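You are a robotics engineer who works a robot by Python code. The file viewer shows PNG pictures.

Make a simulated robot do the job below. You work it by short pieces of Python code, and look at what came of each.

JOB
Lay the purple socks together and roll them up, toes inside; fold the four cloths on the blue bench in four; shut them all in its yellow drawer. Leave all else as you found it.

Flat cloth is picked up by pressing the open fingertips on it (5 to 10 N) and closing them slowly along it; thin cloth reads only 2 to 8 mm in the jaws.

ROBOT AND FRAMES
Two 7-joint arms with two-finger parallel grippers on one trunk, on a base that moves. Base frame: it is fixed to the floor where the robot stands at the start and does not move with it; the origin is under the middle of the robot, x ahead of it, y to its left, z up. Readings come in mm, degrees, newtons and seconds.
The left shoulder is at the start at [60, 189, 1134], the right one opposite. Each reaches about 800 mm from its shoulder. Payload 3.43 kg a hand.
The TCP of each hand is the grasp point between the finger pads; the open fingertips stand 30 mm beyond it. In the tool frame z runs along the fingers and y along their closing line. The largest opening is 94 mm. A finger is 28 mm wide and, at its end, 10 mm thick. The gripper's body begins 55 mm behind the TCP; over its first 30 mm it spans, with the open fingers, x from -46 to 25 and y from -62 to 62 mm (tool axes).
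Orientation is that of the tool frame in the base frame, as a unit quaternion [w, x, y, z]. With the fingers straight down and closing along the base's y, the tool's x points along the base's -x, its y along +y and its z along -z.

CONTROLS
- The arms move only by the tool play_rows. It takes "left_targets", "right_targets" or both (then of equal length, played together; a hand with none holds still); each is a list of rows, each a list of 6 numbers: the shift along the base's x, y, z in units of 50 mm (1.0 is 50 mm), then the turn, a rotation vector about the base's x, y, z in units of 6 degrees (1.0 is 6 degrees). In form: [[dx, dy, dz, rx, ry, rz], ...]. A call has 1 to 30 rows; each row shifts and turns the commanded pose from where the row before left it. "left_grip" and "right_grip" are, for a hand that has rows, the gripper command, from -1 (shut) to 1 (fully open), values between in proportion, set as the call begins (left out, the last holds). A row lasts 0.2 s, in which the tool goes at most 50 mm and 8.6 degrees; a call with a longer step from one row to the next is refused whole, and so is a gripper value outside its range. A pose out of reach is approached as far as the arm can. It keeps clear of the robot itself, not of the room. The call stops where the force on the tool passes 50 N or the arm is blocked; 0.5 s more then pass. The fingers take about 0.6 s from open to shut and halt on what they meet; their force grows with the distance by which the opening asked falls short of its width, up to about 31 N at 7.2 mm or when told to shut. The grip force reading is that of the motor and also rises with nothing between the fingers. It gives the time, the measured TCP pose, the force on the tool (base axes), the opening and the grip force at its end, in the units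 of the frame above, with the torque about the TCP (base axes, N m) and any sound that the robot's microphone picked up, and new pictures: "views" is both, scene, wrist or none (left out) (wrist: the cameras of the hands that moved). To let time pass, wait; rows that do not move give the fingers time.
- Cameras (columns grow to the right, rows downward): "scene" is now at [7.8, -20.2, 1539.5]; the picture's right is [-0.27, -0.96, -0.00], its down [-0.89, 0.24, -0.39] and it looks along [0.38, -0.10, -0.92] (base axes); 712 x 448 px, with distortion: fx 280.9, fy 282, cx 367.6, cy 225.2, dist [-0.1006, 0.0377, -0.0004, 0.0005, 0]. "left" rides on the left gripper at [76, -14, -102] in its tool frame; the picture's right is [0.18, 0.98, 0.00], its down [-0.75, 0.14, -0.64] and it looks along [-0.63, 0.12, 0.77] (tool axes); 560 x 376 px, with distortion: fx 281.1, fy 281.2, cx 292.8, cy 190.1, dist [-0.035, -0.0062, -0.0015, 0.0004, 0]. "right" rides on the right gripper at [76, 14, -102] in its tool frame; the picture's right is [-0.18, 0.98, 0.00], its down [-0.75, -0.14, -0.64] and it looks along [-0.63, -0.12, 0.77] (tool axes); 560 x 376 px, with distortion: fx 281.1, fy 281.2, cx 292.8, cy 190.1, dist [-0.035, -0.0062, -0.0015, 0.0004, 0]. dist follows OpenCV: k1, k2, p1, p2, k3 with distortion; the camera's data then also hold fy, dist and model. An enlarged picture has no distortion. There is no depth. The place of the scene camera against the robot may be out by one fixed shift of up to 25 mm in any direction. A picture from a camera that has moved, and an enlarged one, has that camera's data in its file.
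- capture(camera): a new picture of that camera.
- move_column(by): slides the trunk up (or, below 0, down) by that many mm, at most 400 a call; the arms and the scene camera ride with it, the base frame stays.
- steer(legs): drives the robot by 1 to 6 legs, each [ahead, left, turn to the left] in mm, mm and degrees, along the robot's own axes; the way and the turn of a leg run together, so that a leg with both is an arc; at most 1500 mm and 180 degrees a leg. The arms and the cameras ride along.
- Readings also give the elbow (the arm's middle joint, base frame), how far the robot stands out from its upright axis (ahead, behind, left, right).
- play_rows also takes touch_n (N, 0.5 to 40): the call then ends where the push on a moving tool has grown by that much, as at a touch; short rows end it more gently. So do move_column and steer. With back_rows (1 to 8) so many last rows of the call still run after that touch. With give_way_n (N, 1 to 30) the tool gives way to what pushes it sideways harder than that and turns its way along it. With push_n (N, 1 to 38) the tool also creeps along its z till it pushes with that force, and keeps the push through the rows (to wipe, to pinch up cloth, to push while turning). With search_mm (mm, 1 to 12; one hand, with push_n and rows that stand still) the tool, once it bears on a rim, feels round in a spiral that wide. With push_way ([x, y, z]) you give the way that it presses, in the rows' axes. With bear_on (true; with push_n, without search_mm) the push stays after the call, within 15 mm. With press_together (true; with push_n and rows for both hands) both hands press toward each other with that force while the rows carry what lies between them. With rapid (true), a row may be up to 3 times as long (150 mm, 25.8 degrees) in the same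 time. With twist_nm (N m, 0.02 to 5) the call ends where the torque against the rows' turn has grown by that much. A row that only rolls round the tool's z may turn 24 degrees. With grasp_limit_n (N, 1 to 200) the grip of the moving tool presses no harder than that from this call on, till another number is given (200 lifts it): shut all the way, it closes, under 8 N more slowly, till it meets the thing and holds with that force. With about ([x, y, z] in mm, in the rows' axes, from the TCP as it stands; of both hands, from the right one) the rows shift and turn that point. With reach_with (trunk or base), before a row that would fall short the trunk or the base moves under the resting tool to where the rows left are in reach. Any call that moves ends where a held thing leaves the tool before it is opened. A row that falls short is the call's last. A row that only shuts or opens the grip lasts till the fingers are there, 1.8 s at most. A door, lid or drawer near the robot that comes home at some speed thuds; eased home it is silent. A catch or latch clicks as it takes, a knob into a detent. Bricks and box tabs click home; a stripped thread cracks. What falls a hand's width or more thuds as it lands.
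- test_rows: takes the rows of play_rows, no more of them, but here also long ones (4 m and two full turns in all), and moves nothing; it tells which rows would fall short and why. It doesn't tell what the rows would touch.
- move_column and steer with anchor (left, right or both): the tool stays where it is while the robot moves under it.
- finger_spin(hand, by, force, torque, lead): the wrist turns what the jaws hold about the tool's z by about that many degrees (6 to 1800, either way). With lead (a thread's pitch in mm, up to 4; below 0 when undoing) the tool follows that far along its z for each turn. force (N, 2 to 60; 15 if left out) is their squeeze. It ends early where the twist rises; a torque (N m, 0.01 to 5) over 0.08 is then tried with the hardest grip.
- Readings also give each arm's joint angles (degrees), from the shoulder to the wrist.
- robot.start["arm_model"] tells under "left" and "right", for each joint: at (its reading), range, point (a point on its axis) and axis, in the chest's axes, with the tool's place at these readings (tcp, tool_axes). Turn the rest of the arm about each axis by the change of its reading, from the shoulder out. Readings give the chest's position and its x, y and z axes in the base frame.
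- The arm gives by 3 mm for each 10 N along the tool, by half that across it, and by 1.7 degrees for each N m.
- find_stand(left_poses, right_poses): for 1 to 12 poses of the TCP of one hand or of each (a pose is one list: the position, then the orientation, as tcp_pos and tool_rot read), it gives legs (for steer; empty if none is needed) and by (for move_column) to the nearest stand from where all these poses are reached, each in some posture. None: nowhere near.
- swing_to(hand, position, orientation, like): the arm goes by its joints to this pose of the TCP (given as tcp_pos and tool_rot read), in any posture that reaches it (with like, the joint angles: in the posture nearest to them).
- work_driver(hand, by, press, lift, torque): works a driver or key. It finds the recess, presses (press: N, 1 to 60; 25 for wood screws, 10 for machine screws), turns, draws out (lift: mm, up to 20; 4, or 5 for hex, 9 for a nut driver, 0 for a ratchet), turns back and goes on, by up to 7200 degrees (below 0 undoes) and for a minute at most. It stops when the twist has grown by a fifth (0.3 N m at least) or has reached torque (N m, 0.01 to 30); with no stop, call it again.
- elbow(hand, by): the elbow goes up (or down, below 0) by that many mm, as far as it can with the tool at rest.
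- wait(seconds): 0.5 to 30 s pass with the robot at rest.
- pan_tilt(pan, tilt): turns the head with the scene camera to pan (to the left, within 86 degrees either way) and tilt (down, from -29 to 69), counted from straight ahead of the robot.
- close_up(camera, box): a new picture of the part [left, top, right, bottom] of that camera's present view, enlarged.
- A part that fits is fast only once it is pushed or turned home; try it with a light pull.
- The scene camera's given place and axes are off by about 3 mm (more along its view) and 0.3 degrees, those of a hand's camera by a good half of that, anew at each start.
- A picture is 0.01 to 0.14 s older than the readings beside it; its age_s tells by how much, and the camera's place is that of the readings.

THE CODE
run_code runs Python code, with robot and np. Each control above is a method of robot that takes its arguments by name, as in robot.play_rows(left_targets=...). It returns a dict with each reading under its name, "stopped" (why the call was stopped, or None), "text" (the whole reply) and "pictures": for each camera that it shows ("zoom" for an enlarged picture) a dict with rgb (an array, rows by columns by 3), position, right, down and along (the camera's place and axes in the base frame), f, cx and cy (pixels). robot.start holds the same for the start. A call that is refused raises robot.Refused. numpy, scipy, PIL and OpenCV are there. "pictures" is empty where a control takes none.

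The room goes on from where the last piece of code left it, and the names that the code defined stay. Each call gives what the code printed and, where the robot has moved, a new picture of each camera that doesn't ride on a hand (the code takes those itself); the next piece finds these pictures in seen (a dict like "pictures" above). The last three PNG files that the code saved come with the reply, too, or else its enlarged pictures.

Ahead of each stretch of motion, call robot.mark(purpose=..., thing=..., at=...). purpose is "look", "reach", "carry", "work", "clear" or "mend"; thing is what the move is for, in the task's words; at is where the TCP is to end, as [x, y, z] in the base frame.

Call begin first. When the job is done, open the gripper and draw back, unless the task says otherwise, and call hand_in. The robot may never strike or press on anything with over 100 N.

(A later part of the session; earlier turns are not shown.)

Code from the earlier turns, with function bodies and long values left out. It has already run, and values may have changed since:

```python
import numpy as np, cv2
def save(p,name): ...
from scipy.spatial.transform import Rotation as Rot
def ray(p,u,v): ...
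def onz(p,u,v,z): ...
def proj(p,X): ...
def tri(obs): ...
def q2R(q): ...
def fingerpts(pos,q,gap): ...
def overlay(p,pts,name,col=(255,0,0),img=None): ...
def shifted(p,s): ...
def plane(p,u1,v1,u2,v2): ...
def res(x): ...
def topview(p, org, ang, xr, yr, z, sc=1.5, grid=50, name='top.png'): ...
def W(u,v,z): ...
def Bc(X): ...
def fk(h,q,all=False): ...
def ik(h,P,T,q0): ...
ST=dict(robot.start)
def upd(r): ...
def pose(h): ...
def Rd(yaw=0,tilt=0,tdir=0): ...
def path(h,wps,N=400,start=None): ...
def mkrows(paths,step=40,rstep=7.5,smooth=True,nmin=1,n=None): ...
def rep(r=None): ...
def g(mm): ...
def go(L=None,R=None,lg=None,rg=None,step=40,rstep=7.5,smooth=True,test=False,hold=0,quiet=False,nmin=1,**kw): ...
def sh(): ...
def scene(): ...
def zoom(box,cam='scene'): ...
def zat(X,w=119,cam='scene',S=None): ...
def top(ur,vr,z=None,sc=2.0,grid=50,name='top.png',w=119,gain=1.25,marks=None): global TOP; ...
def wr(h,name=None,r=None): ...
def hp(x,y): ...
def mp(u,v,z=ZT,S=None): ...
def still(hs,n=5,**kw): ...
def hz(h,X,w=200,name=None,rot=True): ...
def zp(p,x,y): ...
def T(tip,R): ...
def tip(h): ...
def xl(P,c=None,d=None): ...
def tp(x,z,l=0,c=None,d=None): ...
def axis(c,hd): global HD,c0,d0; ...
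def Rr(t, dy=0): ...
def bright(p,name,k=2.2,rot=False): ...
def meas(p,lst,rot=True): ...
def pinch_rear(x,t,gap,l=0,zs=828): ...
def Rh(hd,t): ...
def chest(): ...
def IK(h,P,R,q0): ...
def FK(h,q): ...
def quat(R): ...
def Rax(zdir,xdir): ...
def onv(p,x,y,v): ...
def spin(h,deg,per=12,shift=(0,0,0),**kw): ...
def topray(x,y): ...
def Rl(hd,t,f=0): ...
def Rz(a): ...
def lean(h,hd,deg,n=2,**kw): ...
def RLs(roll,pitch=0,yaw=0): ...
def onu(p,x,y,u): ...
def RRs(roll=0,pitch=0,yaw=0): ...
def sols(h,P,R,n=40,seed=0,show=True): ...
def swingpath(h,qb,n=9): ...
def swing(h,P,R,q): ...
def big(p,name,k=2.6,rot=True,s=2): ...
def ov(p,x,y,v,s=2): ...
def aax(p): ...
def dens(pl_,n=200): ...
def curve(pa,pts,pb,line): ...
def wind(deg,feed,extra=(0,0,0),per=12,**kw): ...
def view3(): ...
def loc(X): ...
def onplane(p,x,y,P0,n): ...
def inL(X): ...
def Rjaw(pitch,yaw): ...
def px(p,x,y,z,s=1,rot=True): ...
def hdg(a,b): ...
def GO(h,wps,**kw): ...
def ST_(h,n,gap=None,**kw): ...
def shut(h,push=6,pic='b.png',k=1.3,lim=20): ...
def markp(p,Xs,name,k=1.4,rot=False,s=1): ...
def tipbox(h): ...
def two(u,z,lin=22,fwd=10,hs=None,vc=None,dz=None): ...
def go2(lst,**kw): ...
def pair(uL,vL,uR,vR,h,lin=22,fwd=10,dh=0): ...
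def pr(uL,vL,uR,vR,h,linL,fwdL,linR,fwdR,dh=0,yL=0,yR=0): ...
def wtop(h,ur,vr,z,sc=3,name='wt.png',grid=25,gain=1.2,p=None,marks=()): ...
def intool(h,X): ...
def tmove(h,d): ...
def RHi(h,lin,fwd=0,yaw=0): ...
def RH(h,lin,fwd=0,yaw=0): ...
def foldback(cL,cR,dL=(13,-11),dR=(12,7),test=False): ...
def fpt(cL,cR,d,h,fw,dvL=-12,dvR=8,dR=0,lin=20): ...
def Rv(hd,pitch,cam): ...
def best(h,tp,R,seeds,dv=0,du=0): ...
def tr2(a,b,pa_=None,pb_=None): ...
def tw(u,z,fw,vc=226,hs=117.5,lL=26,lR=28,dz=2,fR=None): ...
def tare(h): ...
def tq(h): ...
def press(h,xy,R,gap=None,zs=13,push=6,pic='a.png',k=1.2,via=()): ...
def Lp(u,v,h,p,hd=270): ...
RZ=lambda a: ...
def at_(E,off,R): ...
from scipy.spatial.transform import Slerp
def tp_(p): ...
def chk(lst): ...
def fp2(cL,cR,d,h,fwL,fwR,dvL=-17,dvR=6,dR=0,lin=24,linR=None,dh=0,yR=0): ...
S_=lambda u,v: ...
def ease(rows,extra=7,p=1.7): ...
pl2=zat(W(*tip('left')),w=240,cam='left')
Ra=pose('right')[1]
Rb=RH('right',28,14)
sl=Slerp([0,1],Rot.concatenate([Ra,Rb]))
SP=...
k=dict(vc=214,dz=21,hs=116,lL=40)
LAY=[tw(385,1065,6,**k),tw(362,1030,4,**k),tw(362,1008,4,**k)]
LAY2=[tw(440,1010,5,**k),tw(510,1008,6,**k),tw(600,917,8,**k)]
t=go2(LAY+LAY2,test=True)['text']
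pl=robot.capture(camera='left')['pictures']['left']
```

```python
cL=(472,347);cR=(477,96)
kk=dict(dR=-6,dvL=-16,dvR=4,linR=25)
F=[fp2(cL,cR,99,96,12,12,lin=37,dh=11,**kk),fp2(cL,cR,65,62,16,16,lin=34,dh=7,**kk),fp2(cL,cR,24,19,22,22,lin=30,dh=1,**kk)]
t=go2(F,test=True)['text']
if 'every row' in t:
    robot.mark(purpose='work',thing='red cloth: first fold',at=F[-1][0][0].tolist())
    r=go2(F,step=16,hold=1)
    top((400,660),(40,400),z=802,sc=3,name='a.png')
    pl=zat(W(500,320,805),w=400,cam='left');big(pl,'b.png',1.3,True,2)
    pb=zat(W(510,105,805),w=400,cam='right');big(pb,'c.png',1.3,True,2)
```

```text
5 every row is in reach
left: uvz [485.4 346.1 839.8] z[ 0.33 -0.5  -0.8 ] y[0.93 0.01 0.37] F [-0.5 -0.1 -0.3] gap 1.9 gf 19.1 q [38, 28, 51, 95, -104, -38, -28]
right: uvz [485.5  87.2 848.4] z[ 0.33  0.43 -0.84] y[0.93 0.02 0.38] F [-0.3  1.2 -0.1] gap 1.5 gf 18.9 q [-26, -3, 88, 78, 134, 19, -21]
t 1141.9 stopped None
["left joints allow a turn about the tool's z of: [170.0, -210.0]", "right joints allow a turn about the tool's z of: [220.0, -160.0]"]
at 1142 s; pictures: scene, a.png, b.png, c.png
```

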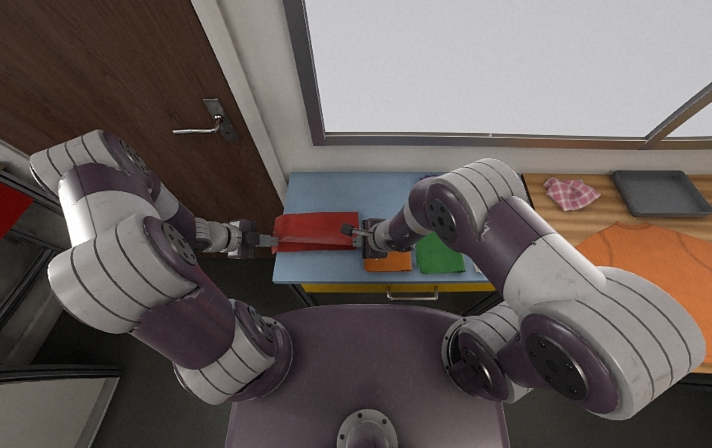

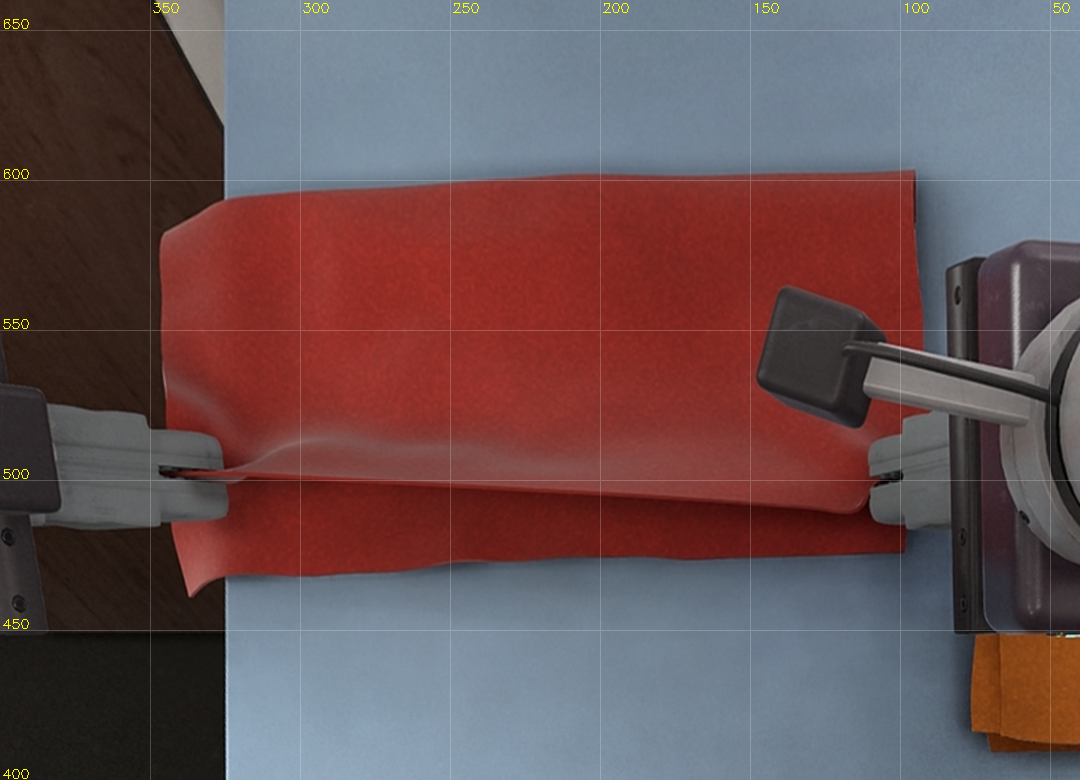

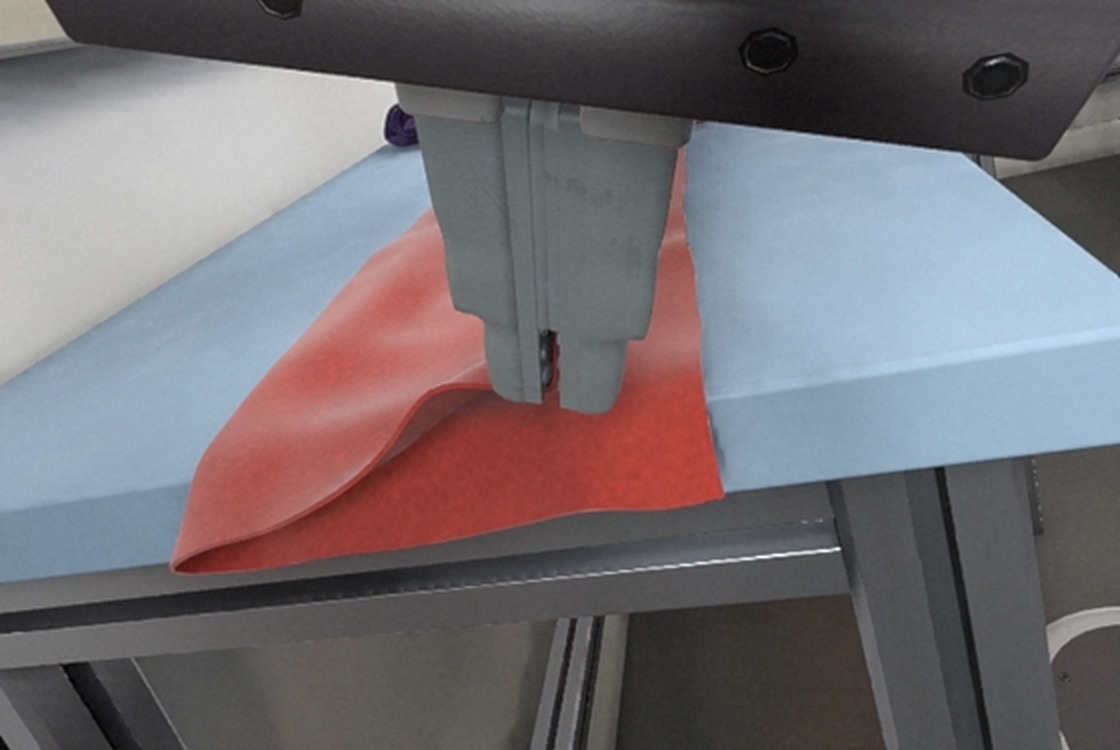

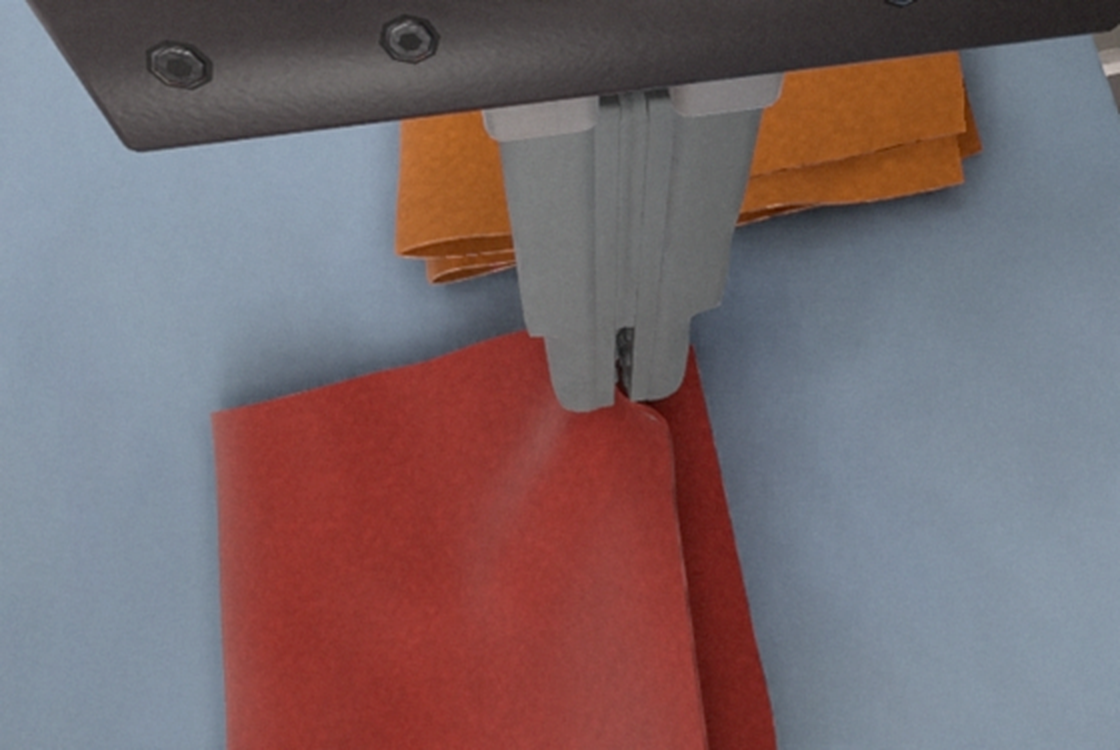

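```python
kk=dict(dR=-6,dvL=-16,dvR=4,linR=25,lin=30)
robot.mark(purpose='clear',thing='red cloth',at=fp2(cL,cR,12,62,16,16,**kk)[0][0].tolist())
r=go2([fp2(cL,cR,21,21,23,23,**kk)],lg=26,rg=26,step=1.2,quiet=True)
r=go2([fp2(cL,cR,13,31,22,21,**{**kk,'dvL':-10,'dvR':-1}),fp2(cL,cR,11,62,16,14,**{**kk,'dvL':22,'dvR':-22})],step=14)
top((400,660),(40,400),z=802,sc=3,name='a.png')
pl=zat(W(520,330,800),w=400,cam='left');big(pl,'b.png',1.3,True,2)
pa=zat(W(510,330,800),w=119);big(pa,'c.png',1.3,False,2)
```

```text
left: uvz [475.  384.5 884. ] z[ 0.25 -0.49 -0.84] y[0.96 0.01 0.28] F [-0.7 -0.2 -0.3] gap 25.8 gf 0.0 q [43, 26, 41, 99, -124, -39, -8]
right: uvz [475.6  61.8 891.9] z[ 0.21  0.43 -0.88] y[0.97 0.02 0.24] F [-0.6  1.   0.3] gap 25.6 gf 0.1 q [-20, 4, 61, 101, 113, 21, -5]
t 1144.7 stopped None
["left joints allow a turn about the tool's z of: [180.0, -190.0]", "right joints allow a turn about the tool's z of: [200.0, -210.0]"]
at 1145 s; pictures: scene, a.png, b.png, c.png
```

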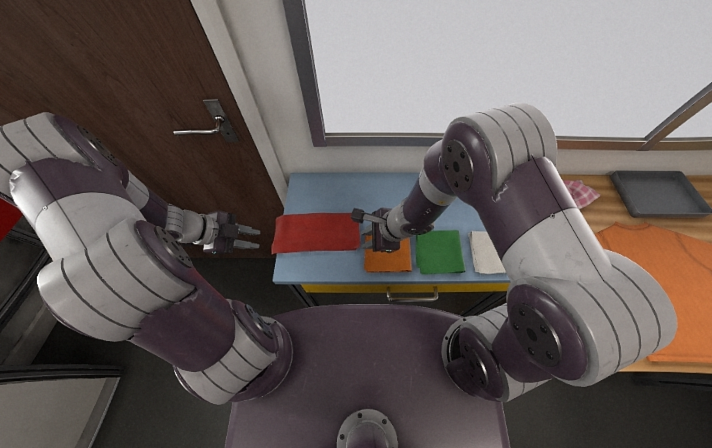

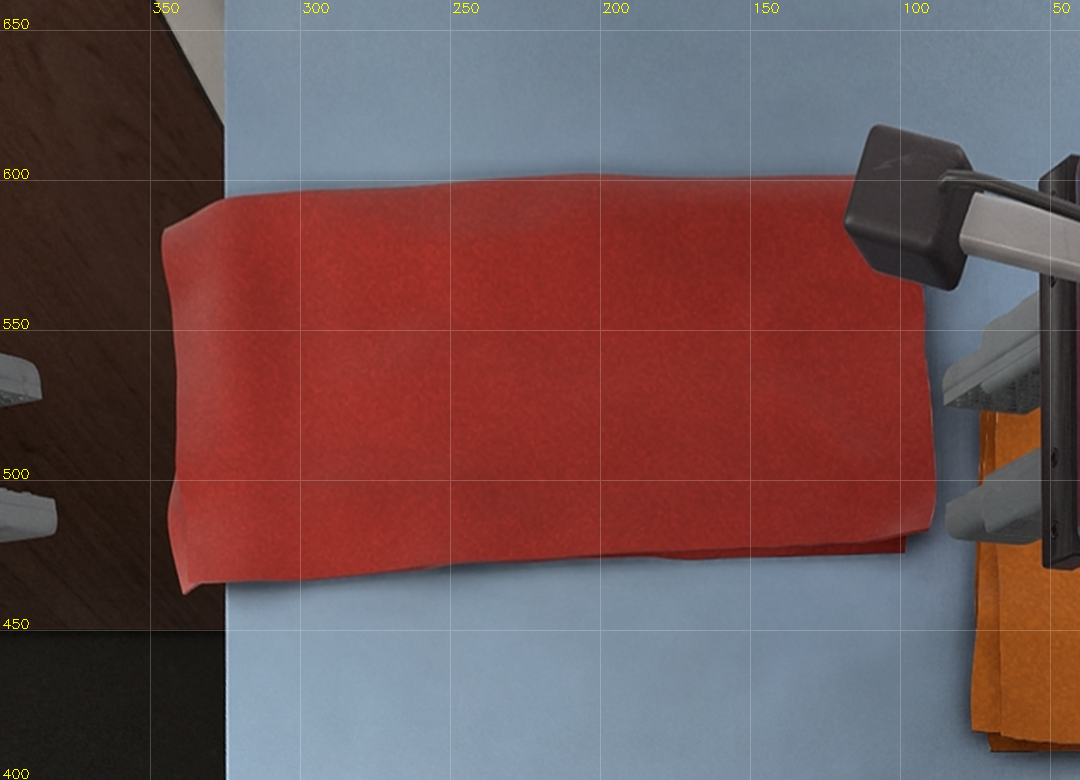

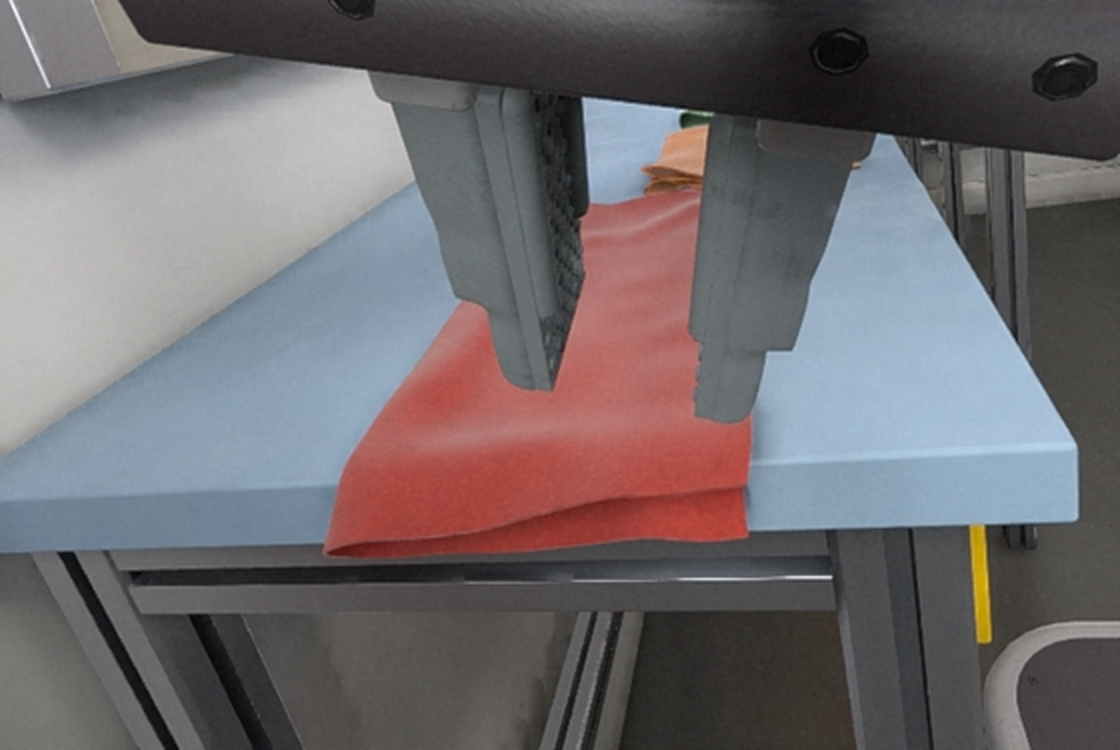

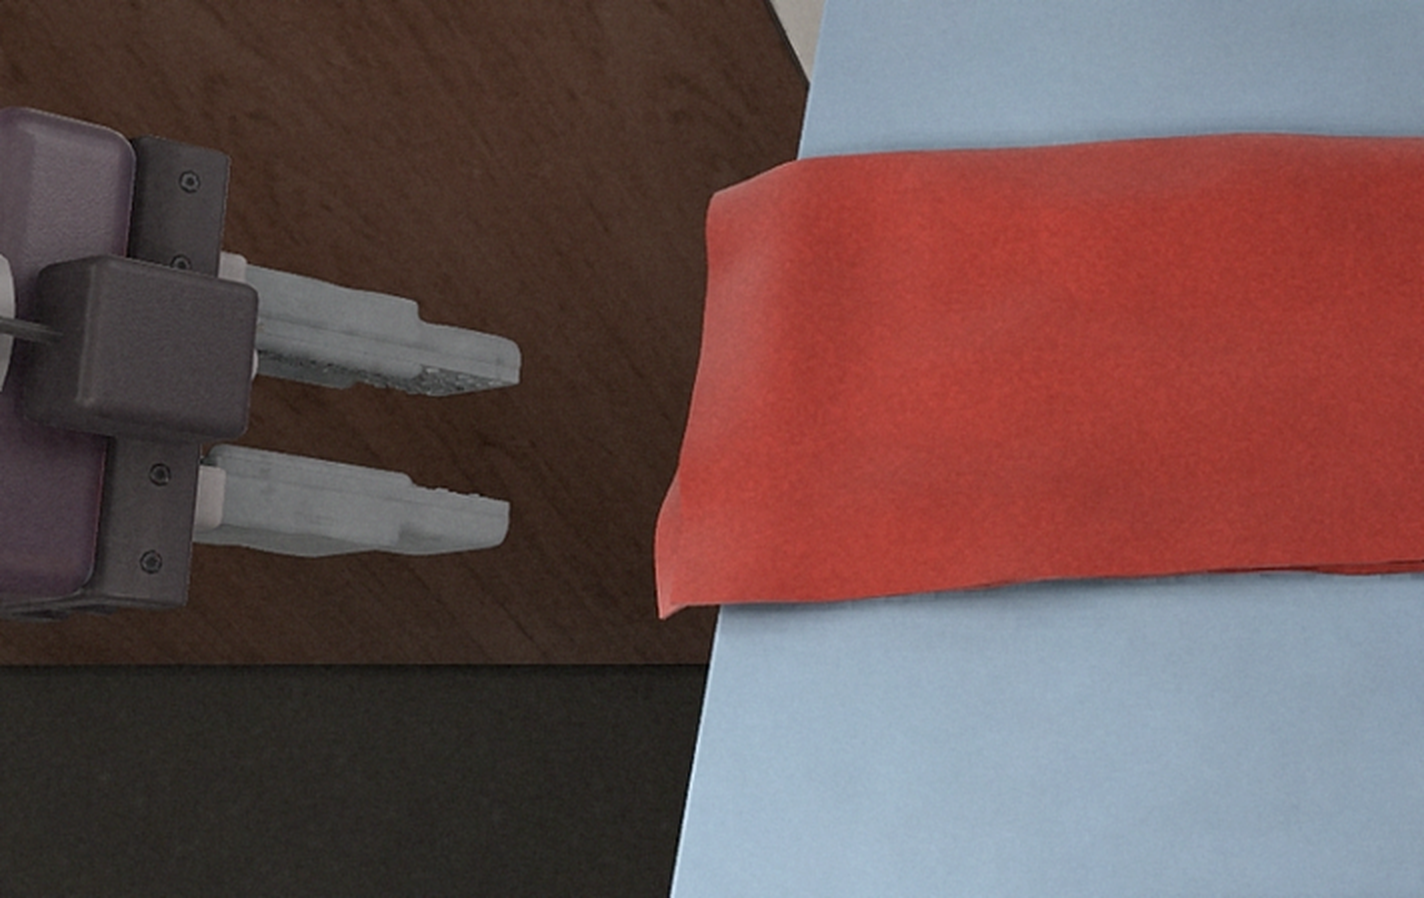

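```python
Rg=Rv(272,13,1);uc=530
Lw=[T((503,393,842),Slerp([0,1],Rot.concatenate([pose('left')[1],Rg]))(0.5)),T((uc-1,385,808),Rg),T((uc-1,366,803),Rg)]
Rp=Rd(0)
Rw=[T((515,-50,885),Rd(-60,16,60)),T((550,-230,875),Rd(-12,3,40)),T((560,-298,845),Rp)]
chk(list(zip(Lw,Rw))+[(T((uc,330,798.5),Rg),Rw[-1])])
t=go(L=Lw+[T((uc,330,798.5),Rg)],R=Rw+Rw[-1:],test=True)['text']
if 'every row' in t:
    robot.mark(purpose='reach',thing='red cloth, overhanging end',at=T((uc,330,798.5),Rg)[0].tolist())
    r=go(L=Lw,R=Rw,lg=52,rg=66,step=35,rstep=8)
    pl=zat(W(uc,342,792),w=260,cam='left');big(pl,'b.png',1.4,True,2)
```

```text
d 445 left [51, 51, 35, 74, -129, -69, -43] e0.0 right [-2, 18, 32, 113, 62, 16, 2] e0.0 
d 619 left [46, 91, 14, 40, -134, -102, -64] e0.0 right [19, 30, 25, 98, 6, 25, -12] e0.0 
d 666 left [44, 88, 17, 43, -133, -99, -67] e0.0 right [26, 40, 22, 88, 0, 29, -26] e0.0 
d 630 left [41, 83, 22, 49, -131, -94, -70] e0.0 right [26, 40, 22, 88, 0, 29, -26] e0.0 
16 every row is in reach
left: uvz [528.2 394.9 810. ] z[ 0.03 -0.97 -0.22] y[ 0.01 -0.22  0.98] F [-0.6  0.4 -0.4] gap 51.9 gf 0.1 q [45, 87, 21, 39, -133, -100, -66]
right: uvz [ 559.1 -298.4  875.3] z[-0. -0. -1.] y[-0.01  1.   -0.  ] F [0. 0. 0.] gap 65.5 gf 0.1 q [25, 44, 13, 95, 0, 27, -25]
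t 1148.5 stopped None
["left joints allow a turn about the tool's z of: [110.0, -240.0]", "right joints allow a turn about the tool's z of: [190.0, -140.0]"]
at 1149 s; pictures: scene, b.png
```

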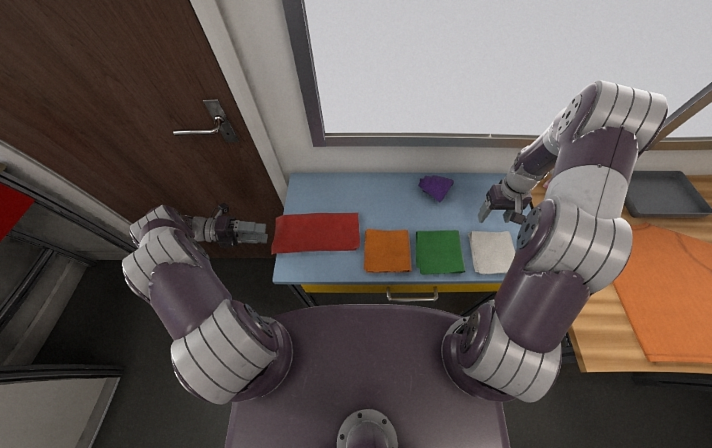

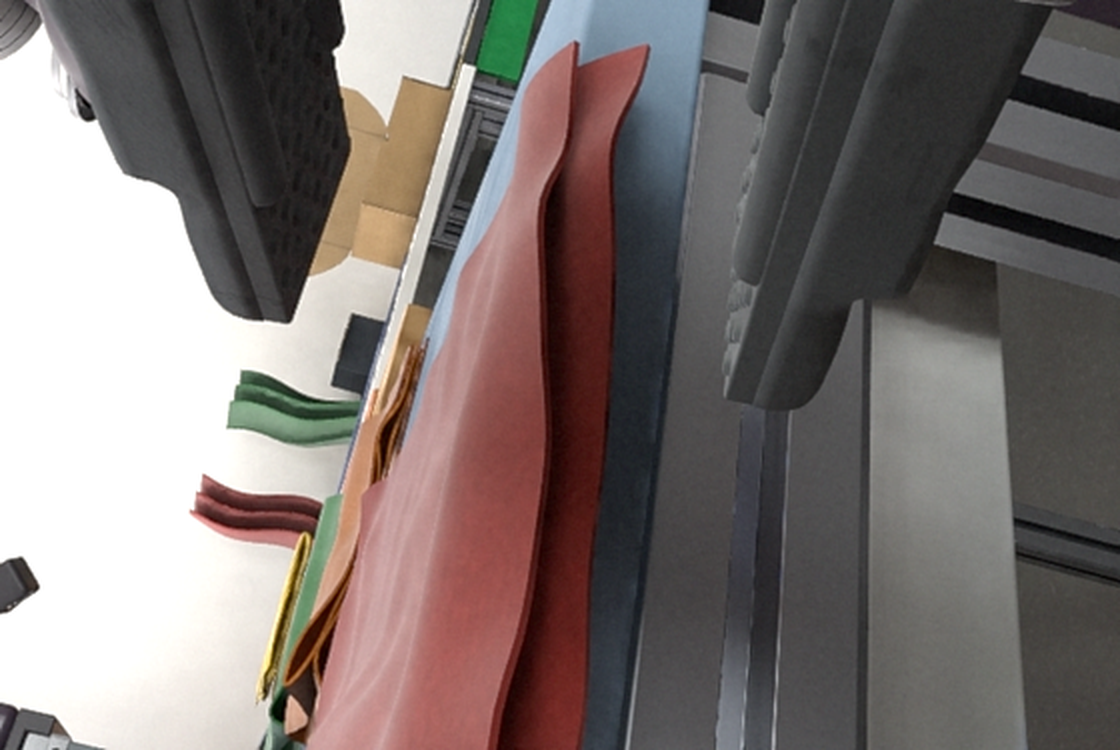

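```python
r=go(L=[T((uc+0.5,330.5,799),Rg)],step=13,quiet=True)
ST_('left',5,gap=0,grasp_limit_n=22)
pl=zat(W(uc,335,798),w=220,cam='left');big(pl,'b.png',1.5,True,2)
pa=zat(W(uc,330,800),w=119);big(pa,'a.png',1.3,False,2)
```

```text
left: uvz [529.3 359.2 806.5] z[ 0.03 -0.97 -0.23] y[ 0.01 -0.22  0.97] F [-0.5  0.7  3. ] gap 2.9 gf 19.6 q [41, 81, 26, 44, -131, -95, -69]
right: uvz [ 559.1 -298.4  875.3] z[-0. -0. -1.] y[-0.01  1.   -0.  ] F [-0.2  0.2 -0.5] gap 65.5 gf 0.1 q [25, 44, 13, 95, 0, 27, -25]
t 1152.1 stopped None
["left joints allow a turn about the tool's z of: [110.0, -240.0]"]
at 1152 s; pictures: scene, b.png, a.png
```

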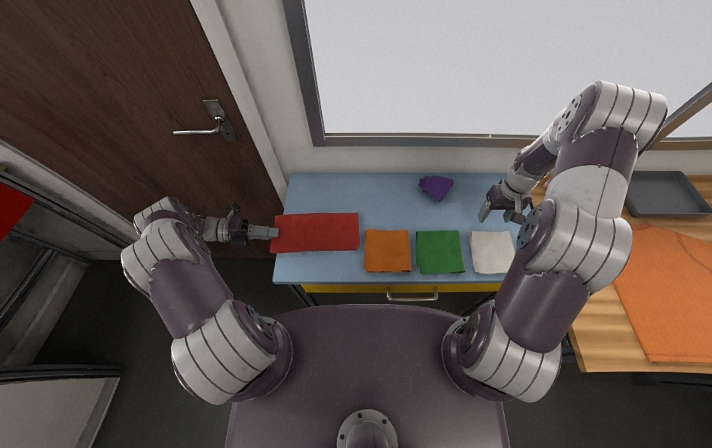

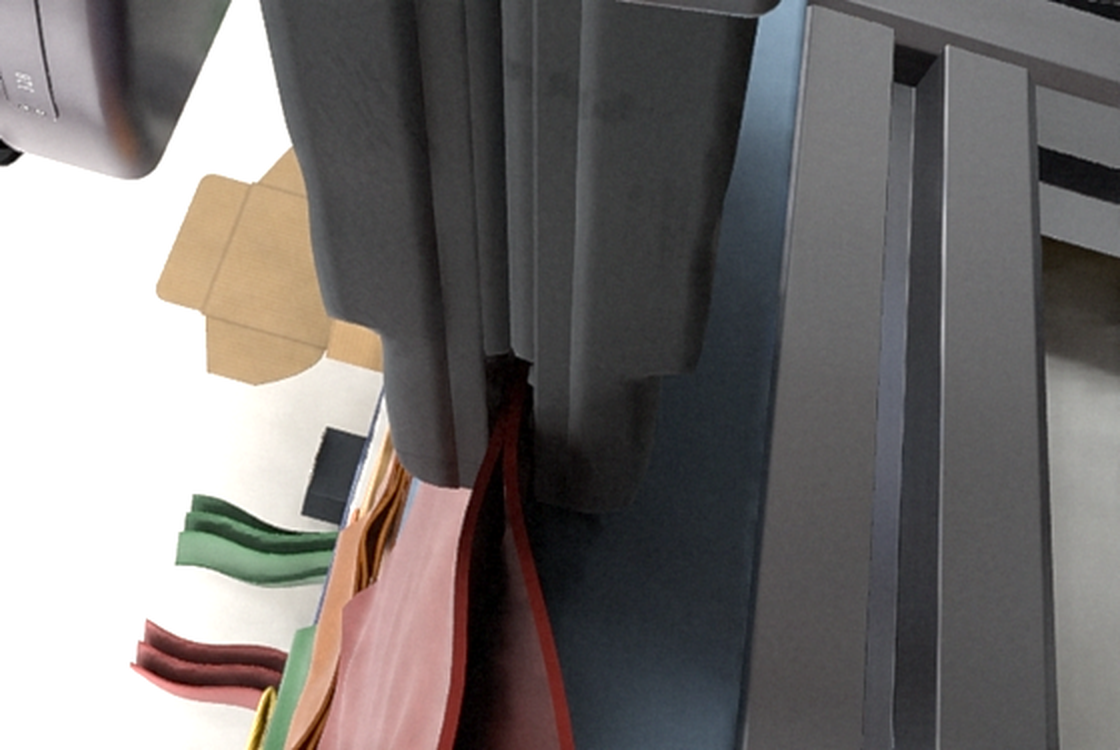

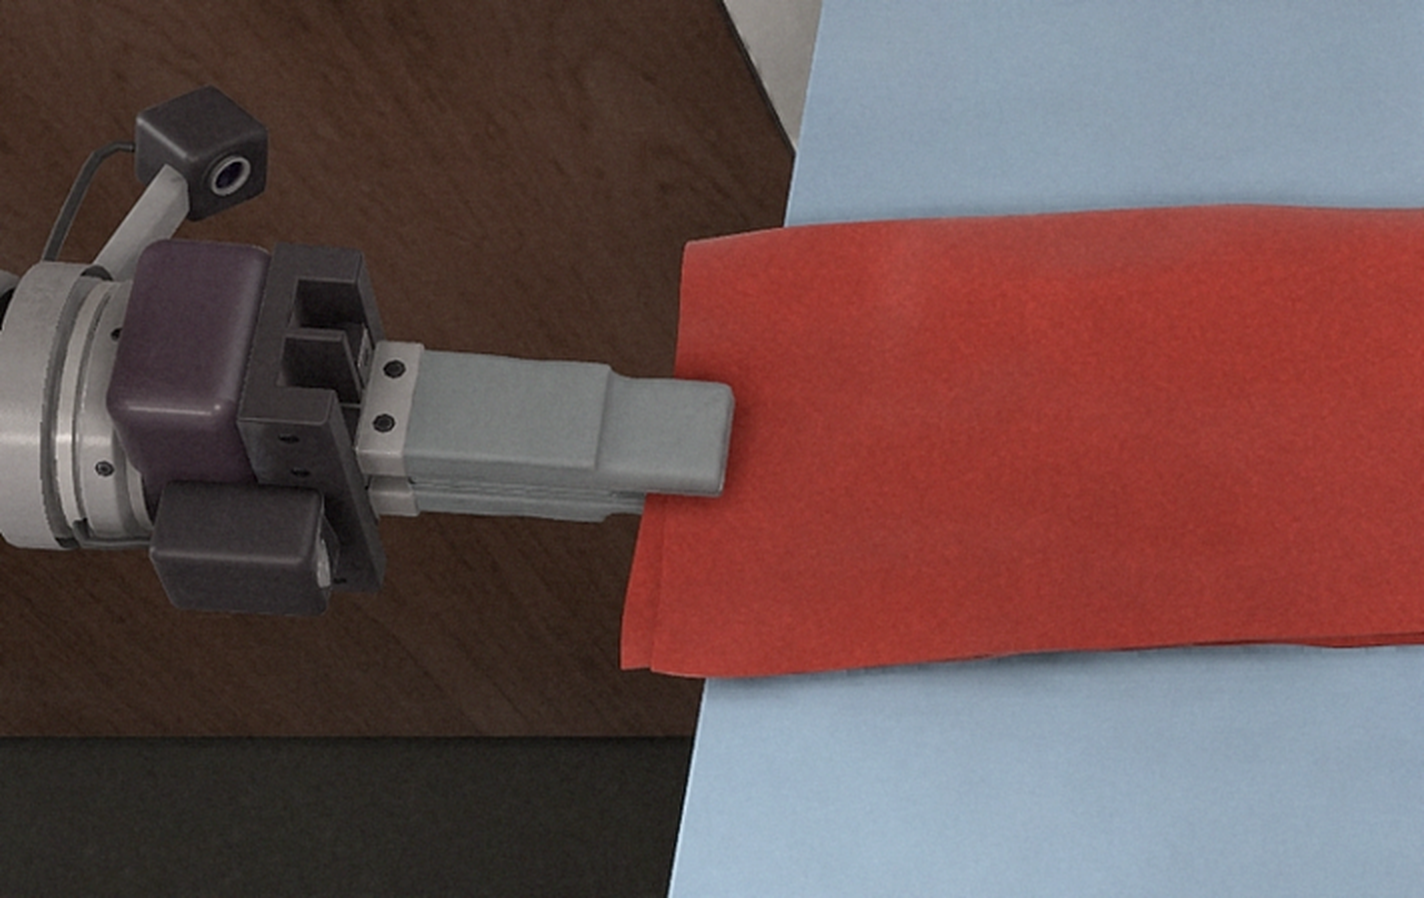

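```python
Lw=[Lp(530,333,22,20,272),Lp(527,326,120,40,271),Lp(503,314,220,50),Lp(474,300,262,53),Lp(469,280,240,54),Lp(468,215,216,55),Lp(468,148,180,54),Lp(468,61,116,52)]
q=np.array(ST['left_joint angles'],float)
for b in Lw: q,e=IK('left',b[0],b[1],q);print('   ',q.round(0).astype(int).tolist(),round(e,1))
t=go(L=Lw,test=True)['text']
if 'every row' in t:
    robot.mark(purpose='carry',thing='red cloth',at=Lw[-1][0].tolist())
    r=go(L=Lw[:4],step=22,hold=1)
    pa=zat(W(474,300,930),w=200);big(pa,'a.png',1.3,False,2)
    pl=robot.capture(camera='left')['pictures']['left'];big(pl,'b.png',1.3,True,2)
```

```text
[41, 70, 31, 53, -133, -87, -70] 0.0
    [36, 35, 36, 78, -138, -71, -63] 0.0
    [32, 13, 33, 92, -145, -70, -53] 0.0
    [32, 2, 31, 100, -147, -71, -49] 0.0
    [29, 1, 34, 103, -146, -66, -50] 0.0
    [17, -2, 38, 109, -139, -56, -47] 0.0
    [5, -1, 44, 109, -126, -47, -49] 0.0
    [-11, 5, 56, 99, -105, -39, -58] 0.0
15 every row is in reach
left: uvz [ 473.7  318.7 1082.6] z[-0.  -0.6 -0.8] y[ 0.  -0.8  0.6] F [-0.2  0.3 -0.5] gap 2.9 gf 18.8 q [32, 1, 34, 98, -148, -72, -49]
right: uvz [ 559.4 -298.9  875.1] z[-0. -0. -1.] y[-0.01  1.   -0.  ] F [ 0.5 -0.4 -0.3] gap 65.5 gf 0.0 q [25, 44, 13, 95, 0, 27, -25]
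t 1156.2 stopped None
["left joints allow a turn about the tool's z of: [120.0, -220.0]"]
at 1157 s; pictures: scene, a.png, b.png
```

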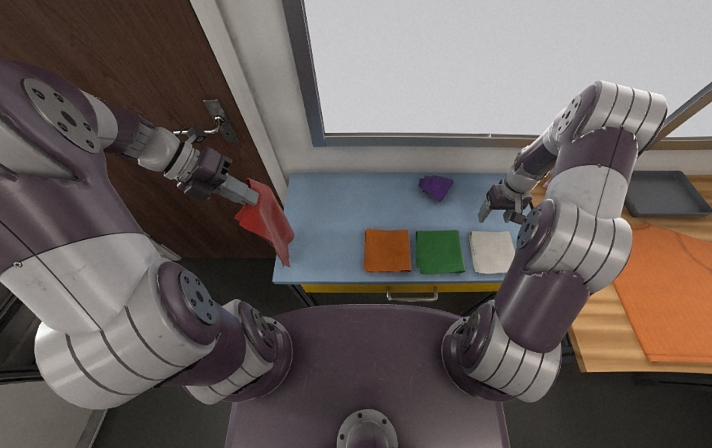

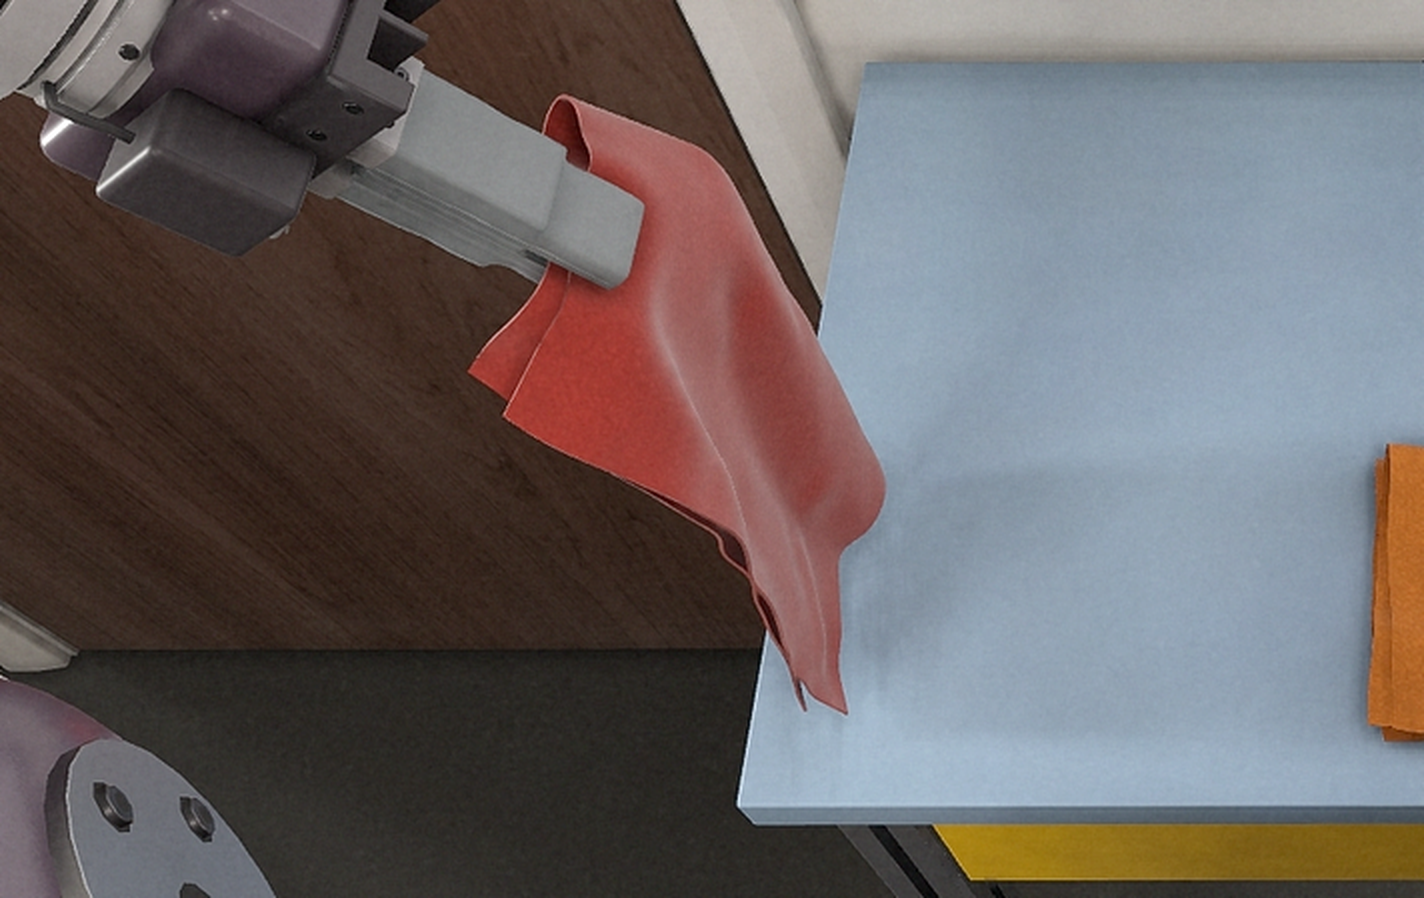

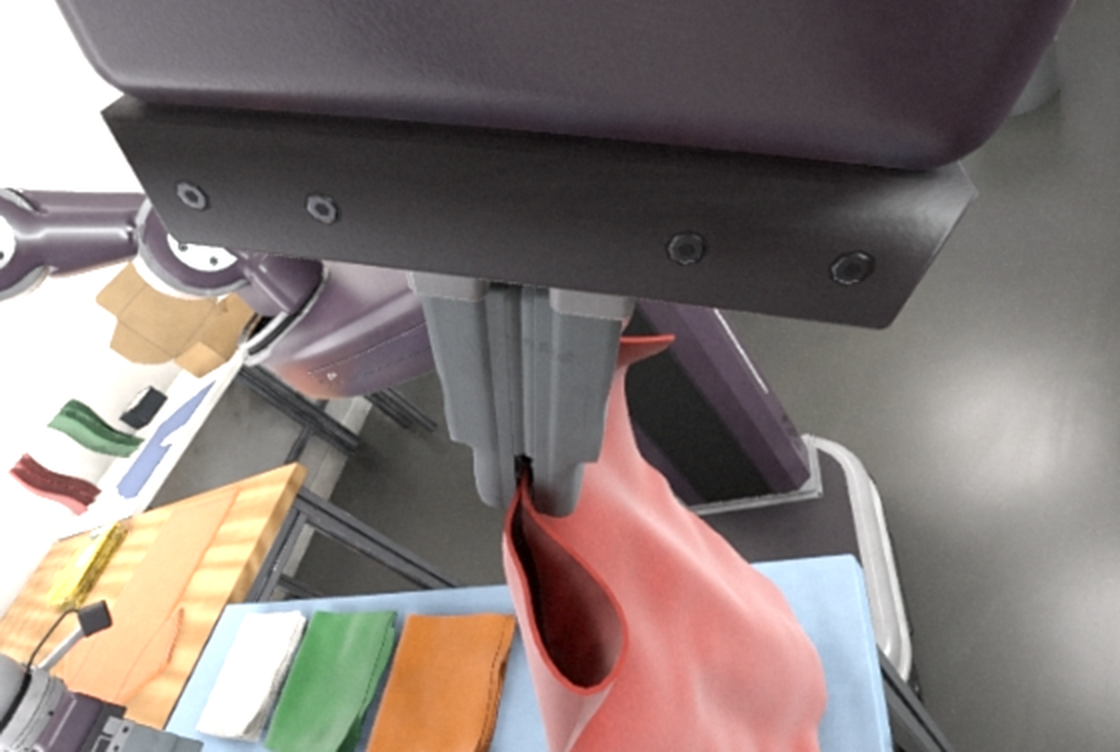

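```python
r=go(L=[Lp(470,283,243,54),Lp(468,213,220,55),Lp(468,146,182,54),Lp(468,63,116,52)],step=20,hold=1)
top((370,620),(0,340),z=800,sc=3,name='a.png')
pl=robot.capture(camera='left')['pictures']['left'];big(pl,'b.png',1.2,True,2)
```

```text
left: uvz [467.7  81.3 937.6] z[-0.   -0.61 -0.79] y[-0.   -0.79  0.61] F [-0.4  0.5 -0.3] gap 2.9 gf 18.8 q [-10, 4, 56, 100, -105, -39, -58]
right: uvz [ 559.1 -299.3  875. ] z[-0. -0. -1.] y[-0.01  1.   -0.  ] F [ 0.1 -0.3 -0.1] gap 65.5 gf 0.1 q [25, 44, 13, 95, 0, 27, -25]
t 1161.0 stopped None
["left joints allow a turn about the tool's z of: [130.0, -250.0]"]
at 1161 s; pictures: scene, a.png, b.png
```

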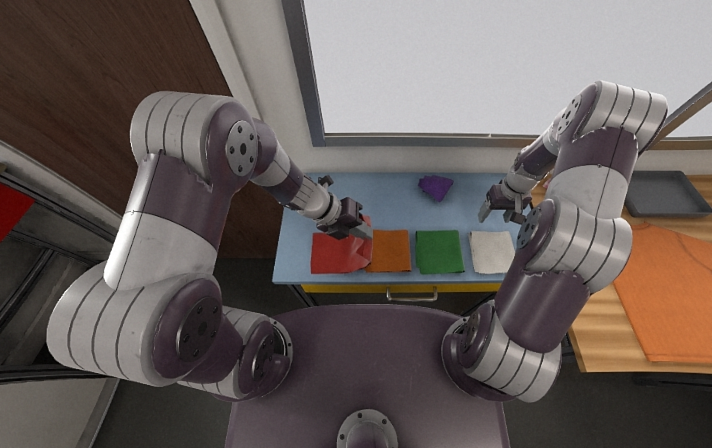

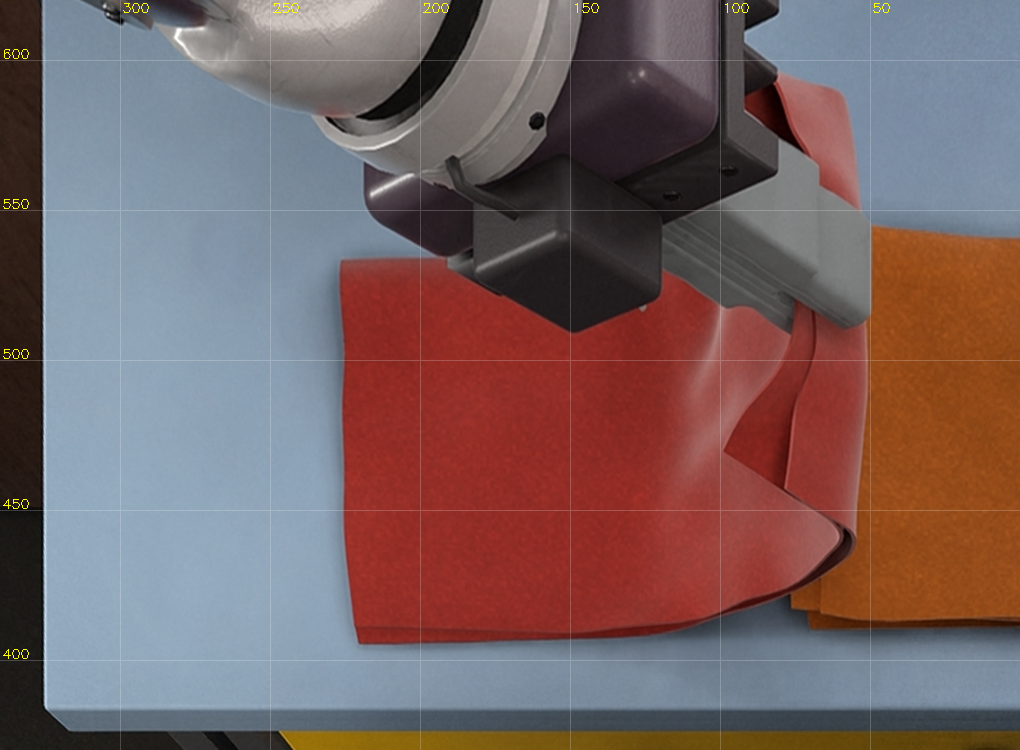

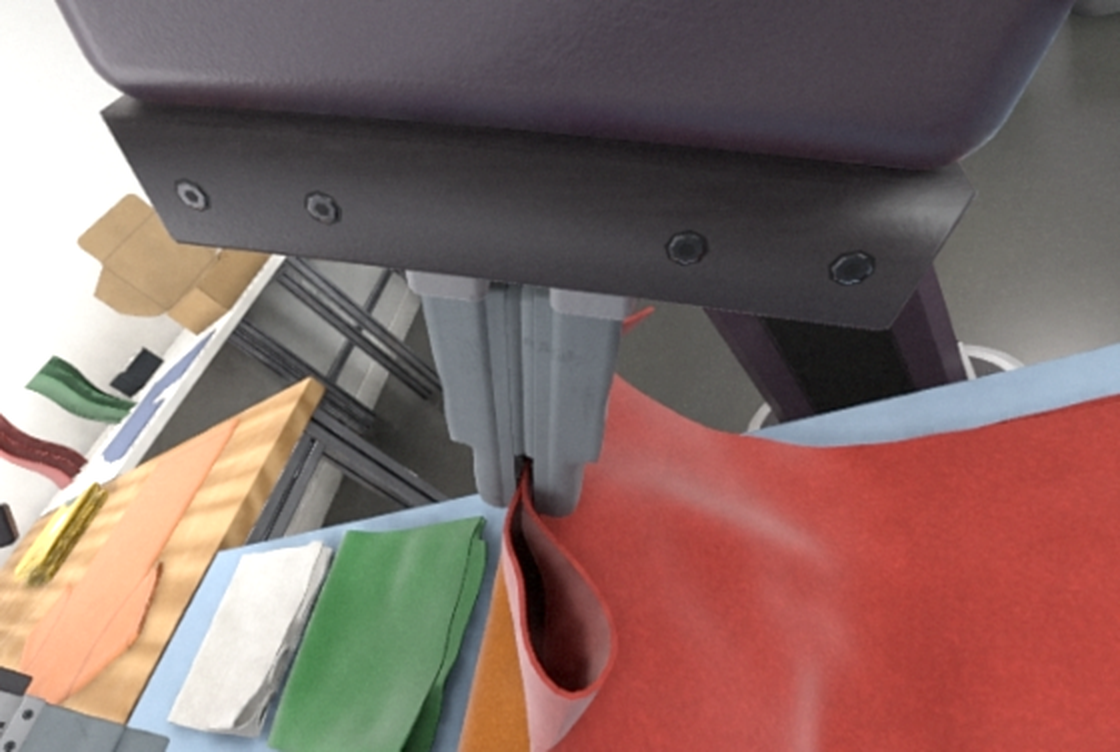

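```python
v0=225
robot.mark(purpose='work',thing='red cloth: second fold',at=Lp(469,v0-21,20,42)[0].tolist())
r=go(L=[Lp(468,v0-116,108,51),Lp(469,v0-68,65,49),Lp(469,v0-24,23,44)],step=14,hold=1)
top((370,620),(30,340),z=803,sc=3,name='a.png')
pl=robot.capture(camera='left')['pictures']['left'];big(pl,'b.png',1.2,True,2)
```

```text
left: uvz [469.5 223.  840.6] z[ 0.   -0.72 -0.69] y[-0.   -0.69  0.72] F [-0.8  0.4 -0.4] gap 2.9 gf 19.4 q [21, 27, 61, 83, -118, -50, -80]
right: uvz [ 559.4 -298.7  875.2] z[-0. -0. -1.] y[-0.01  1.   -0.  ] F [ 0.5 -0.1 -0.5] gap 65.5 gf 0.0 q [25, 44, 13, 95, 0, 27, -26]
t 1163.9 stopped None
["left joints allow a turn about the tool's z of: [100.0, -260.0]"]
at 1164 s; pictures: scene, a.png, b.png
```

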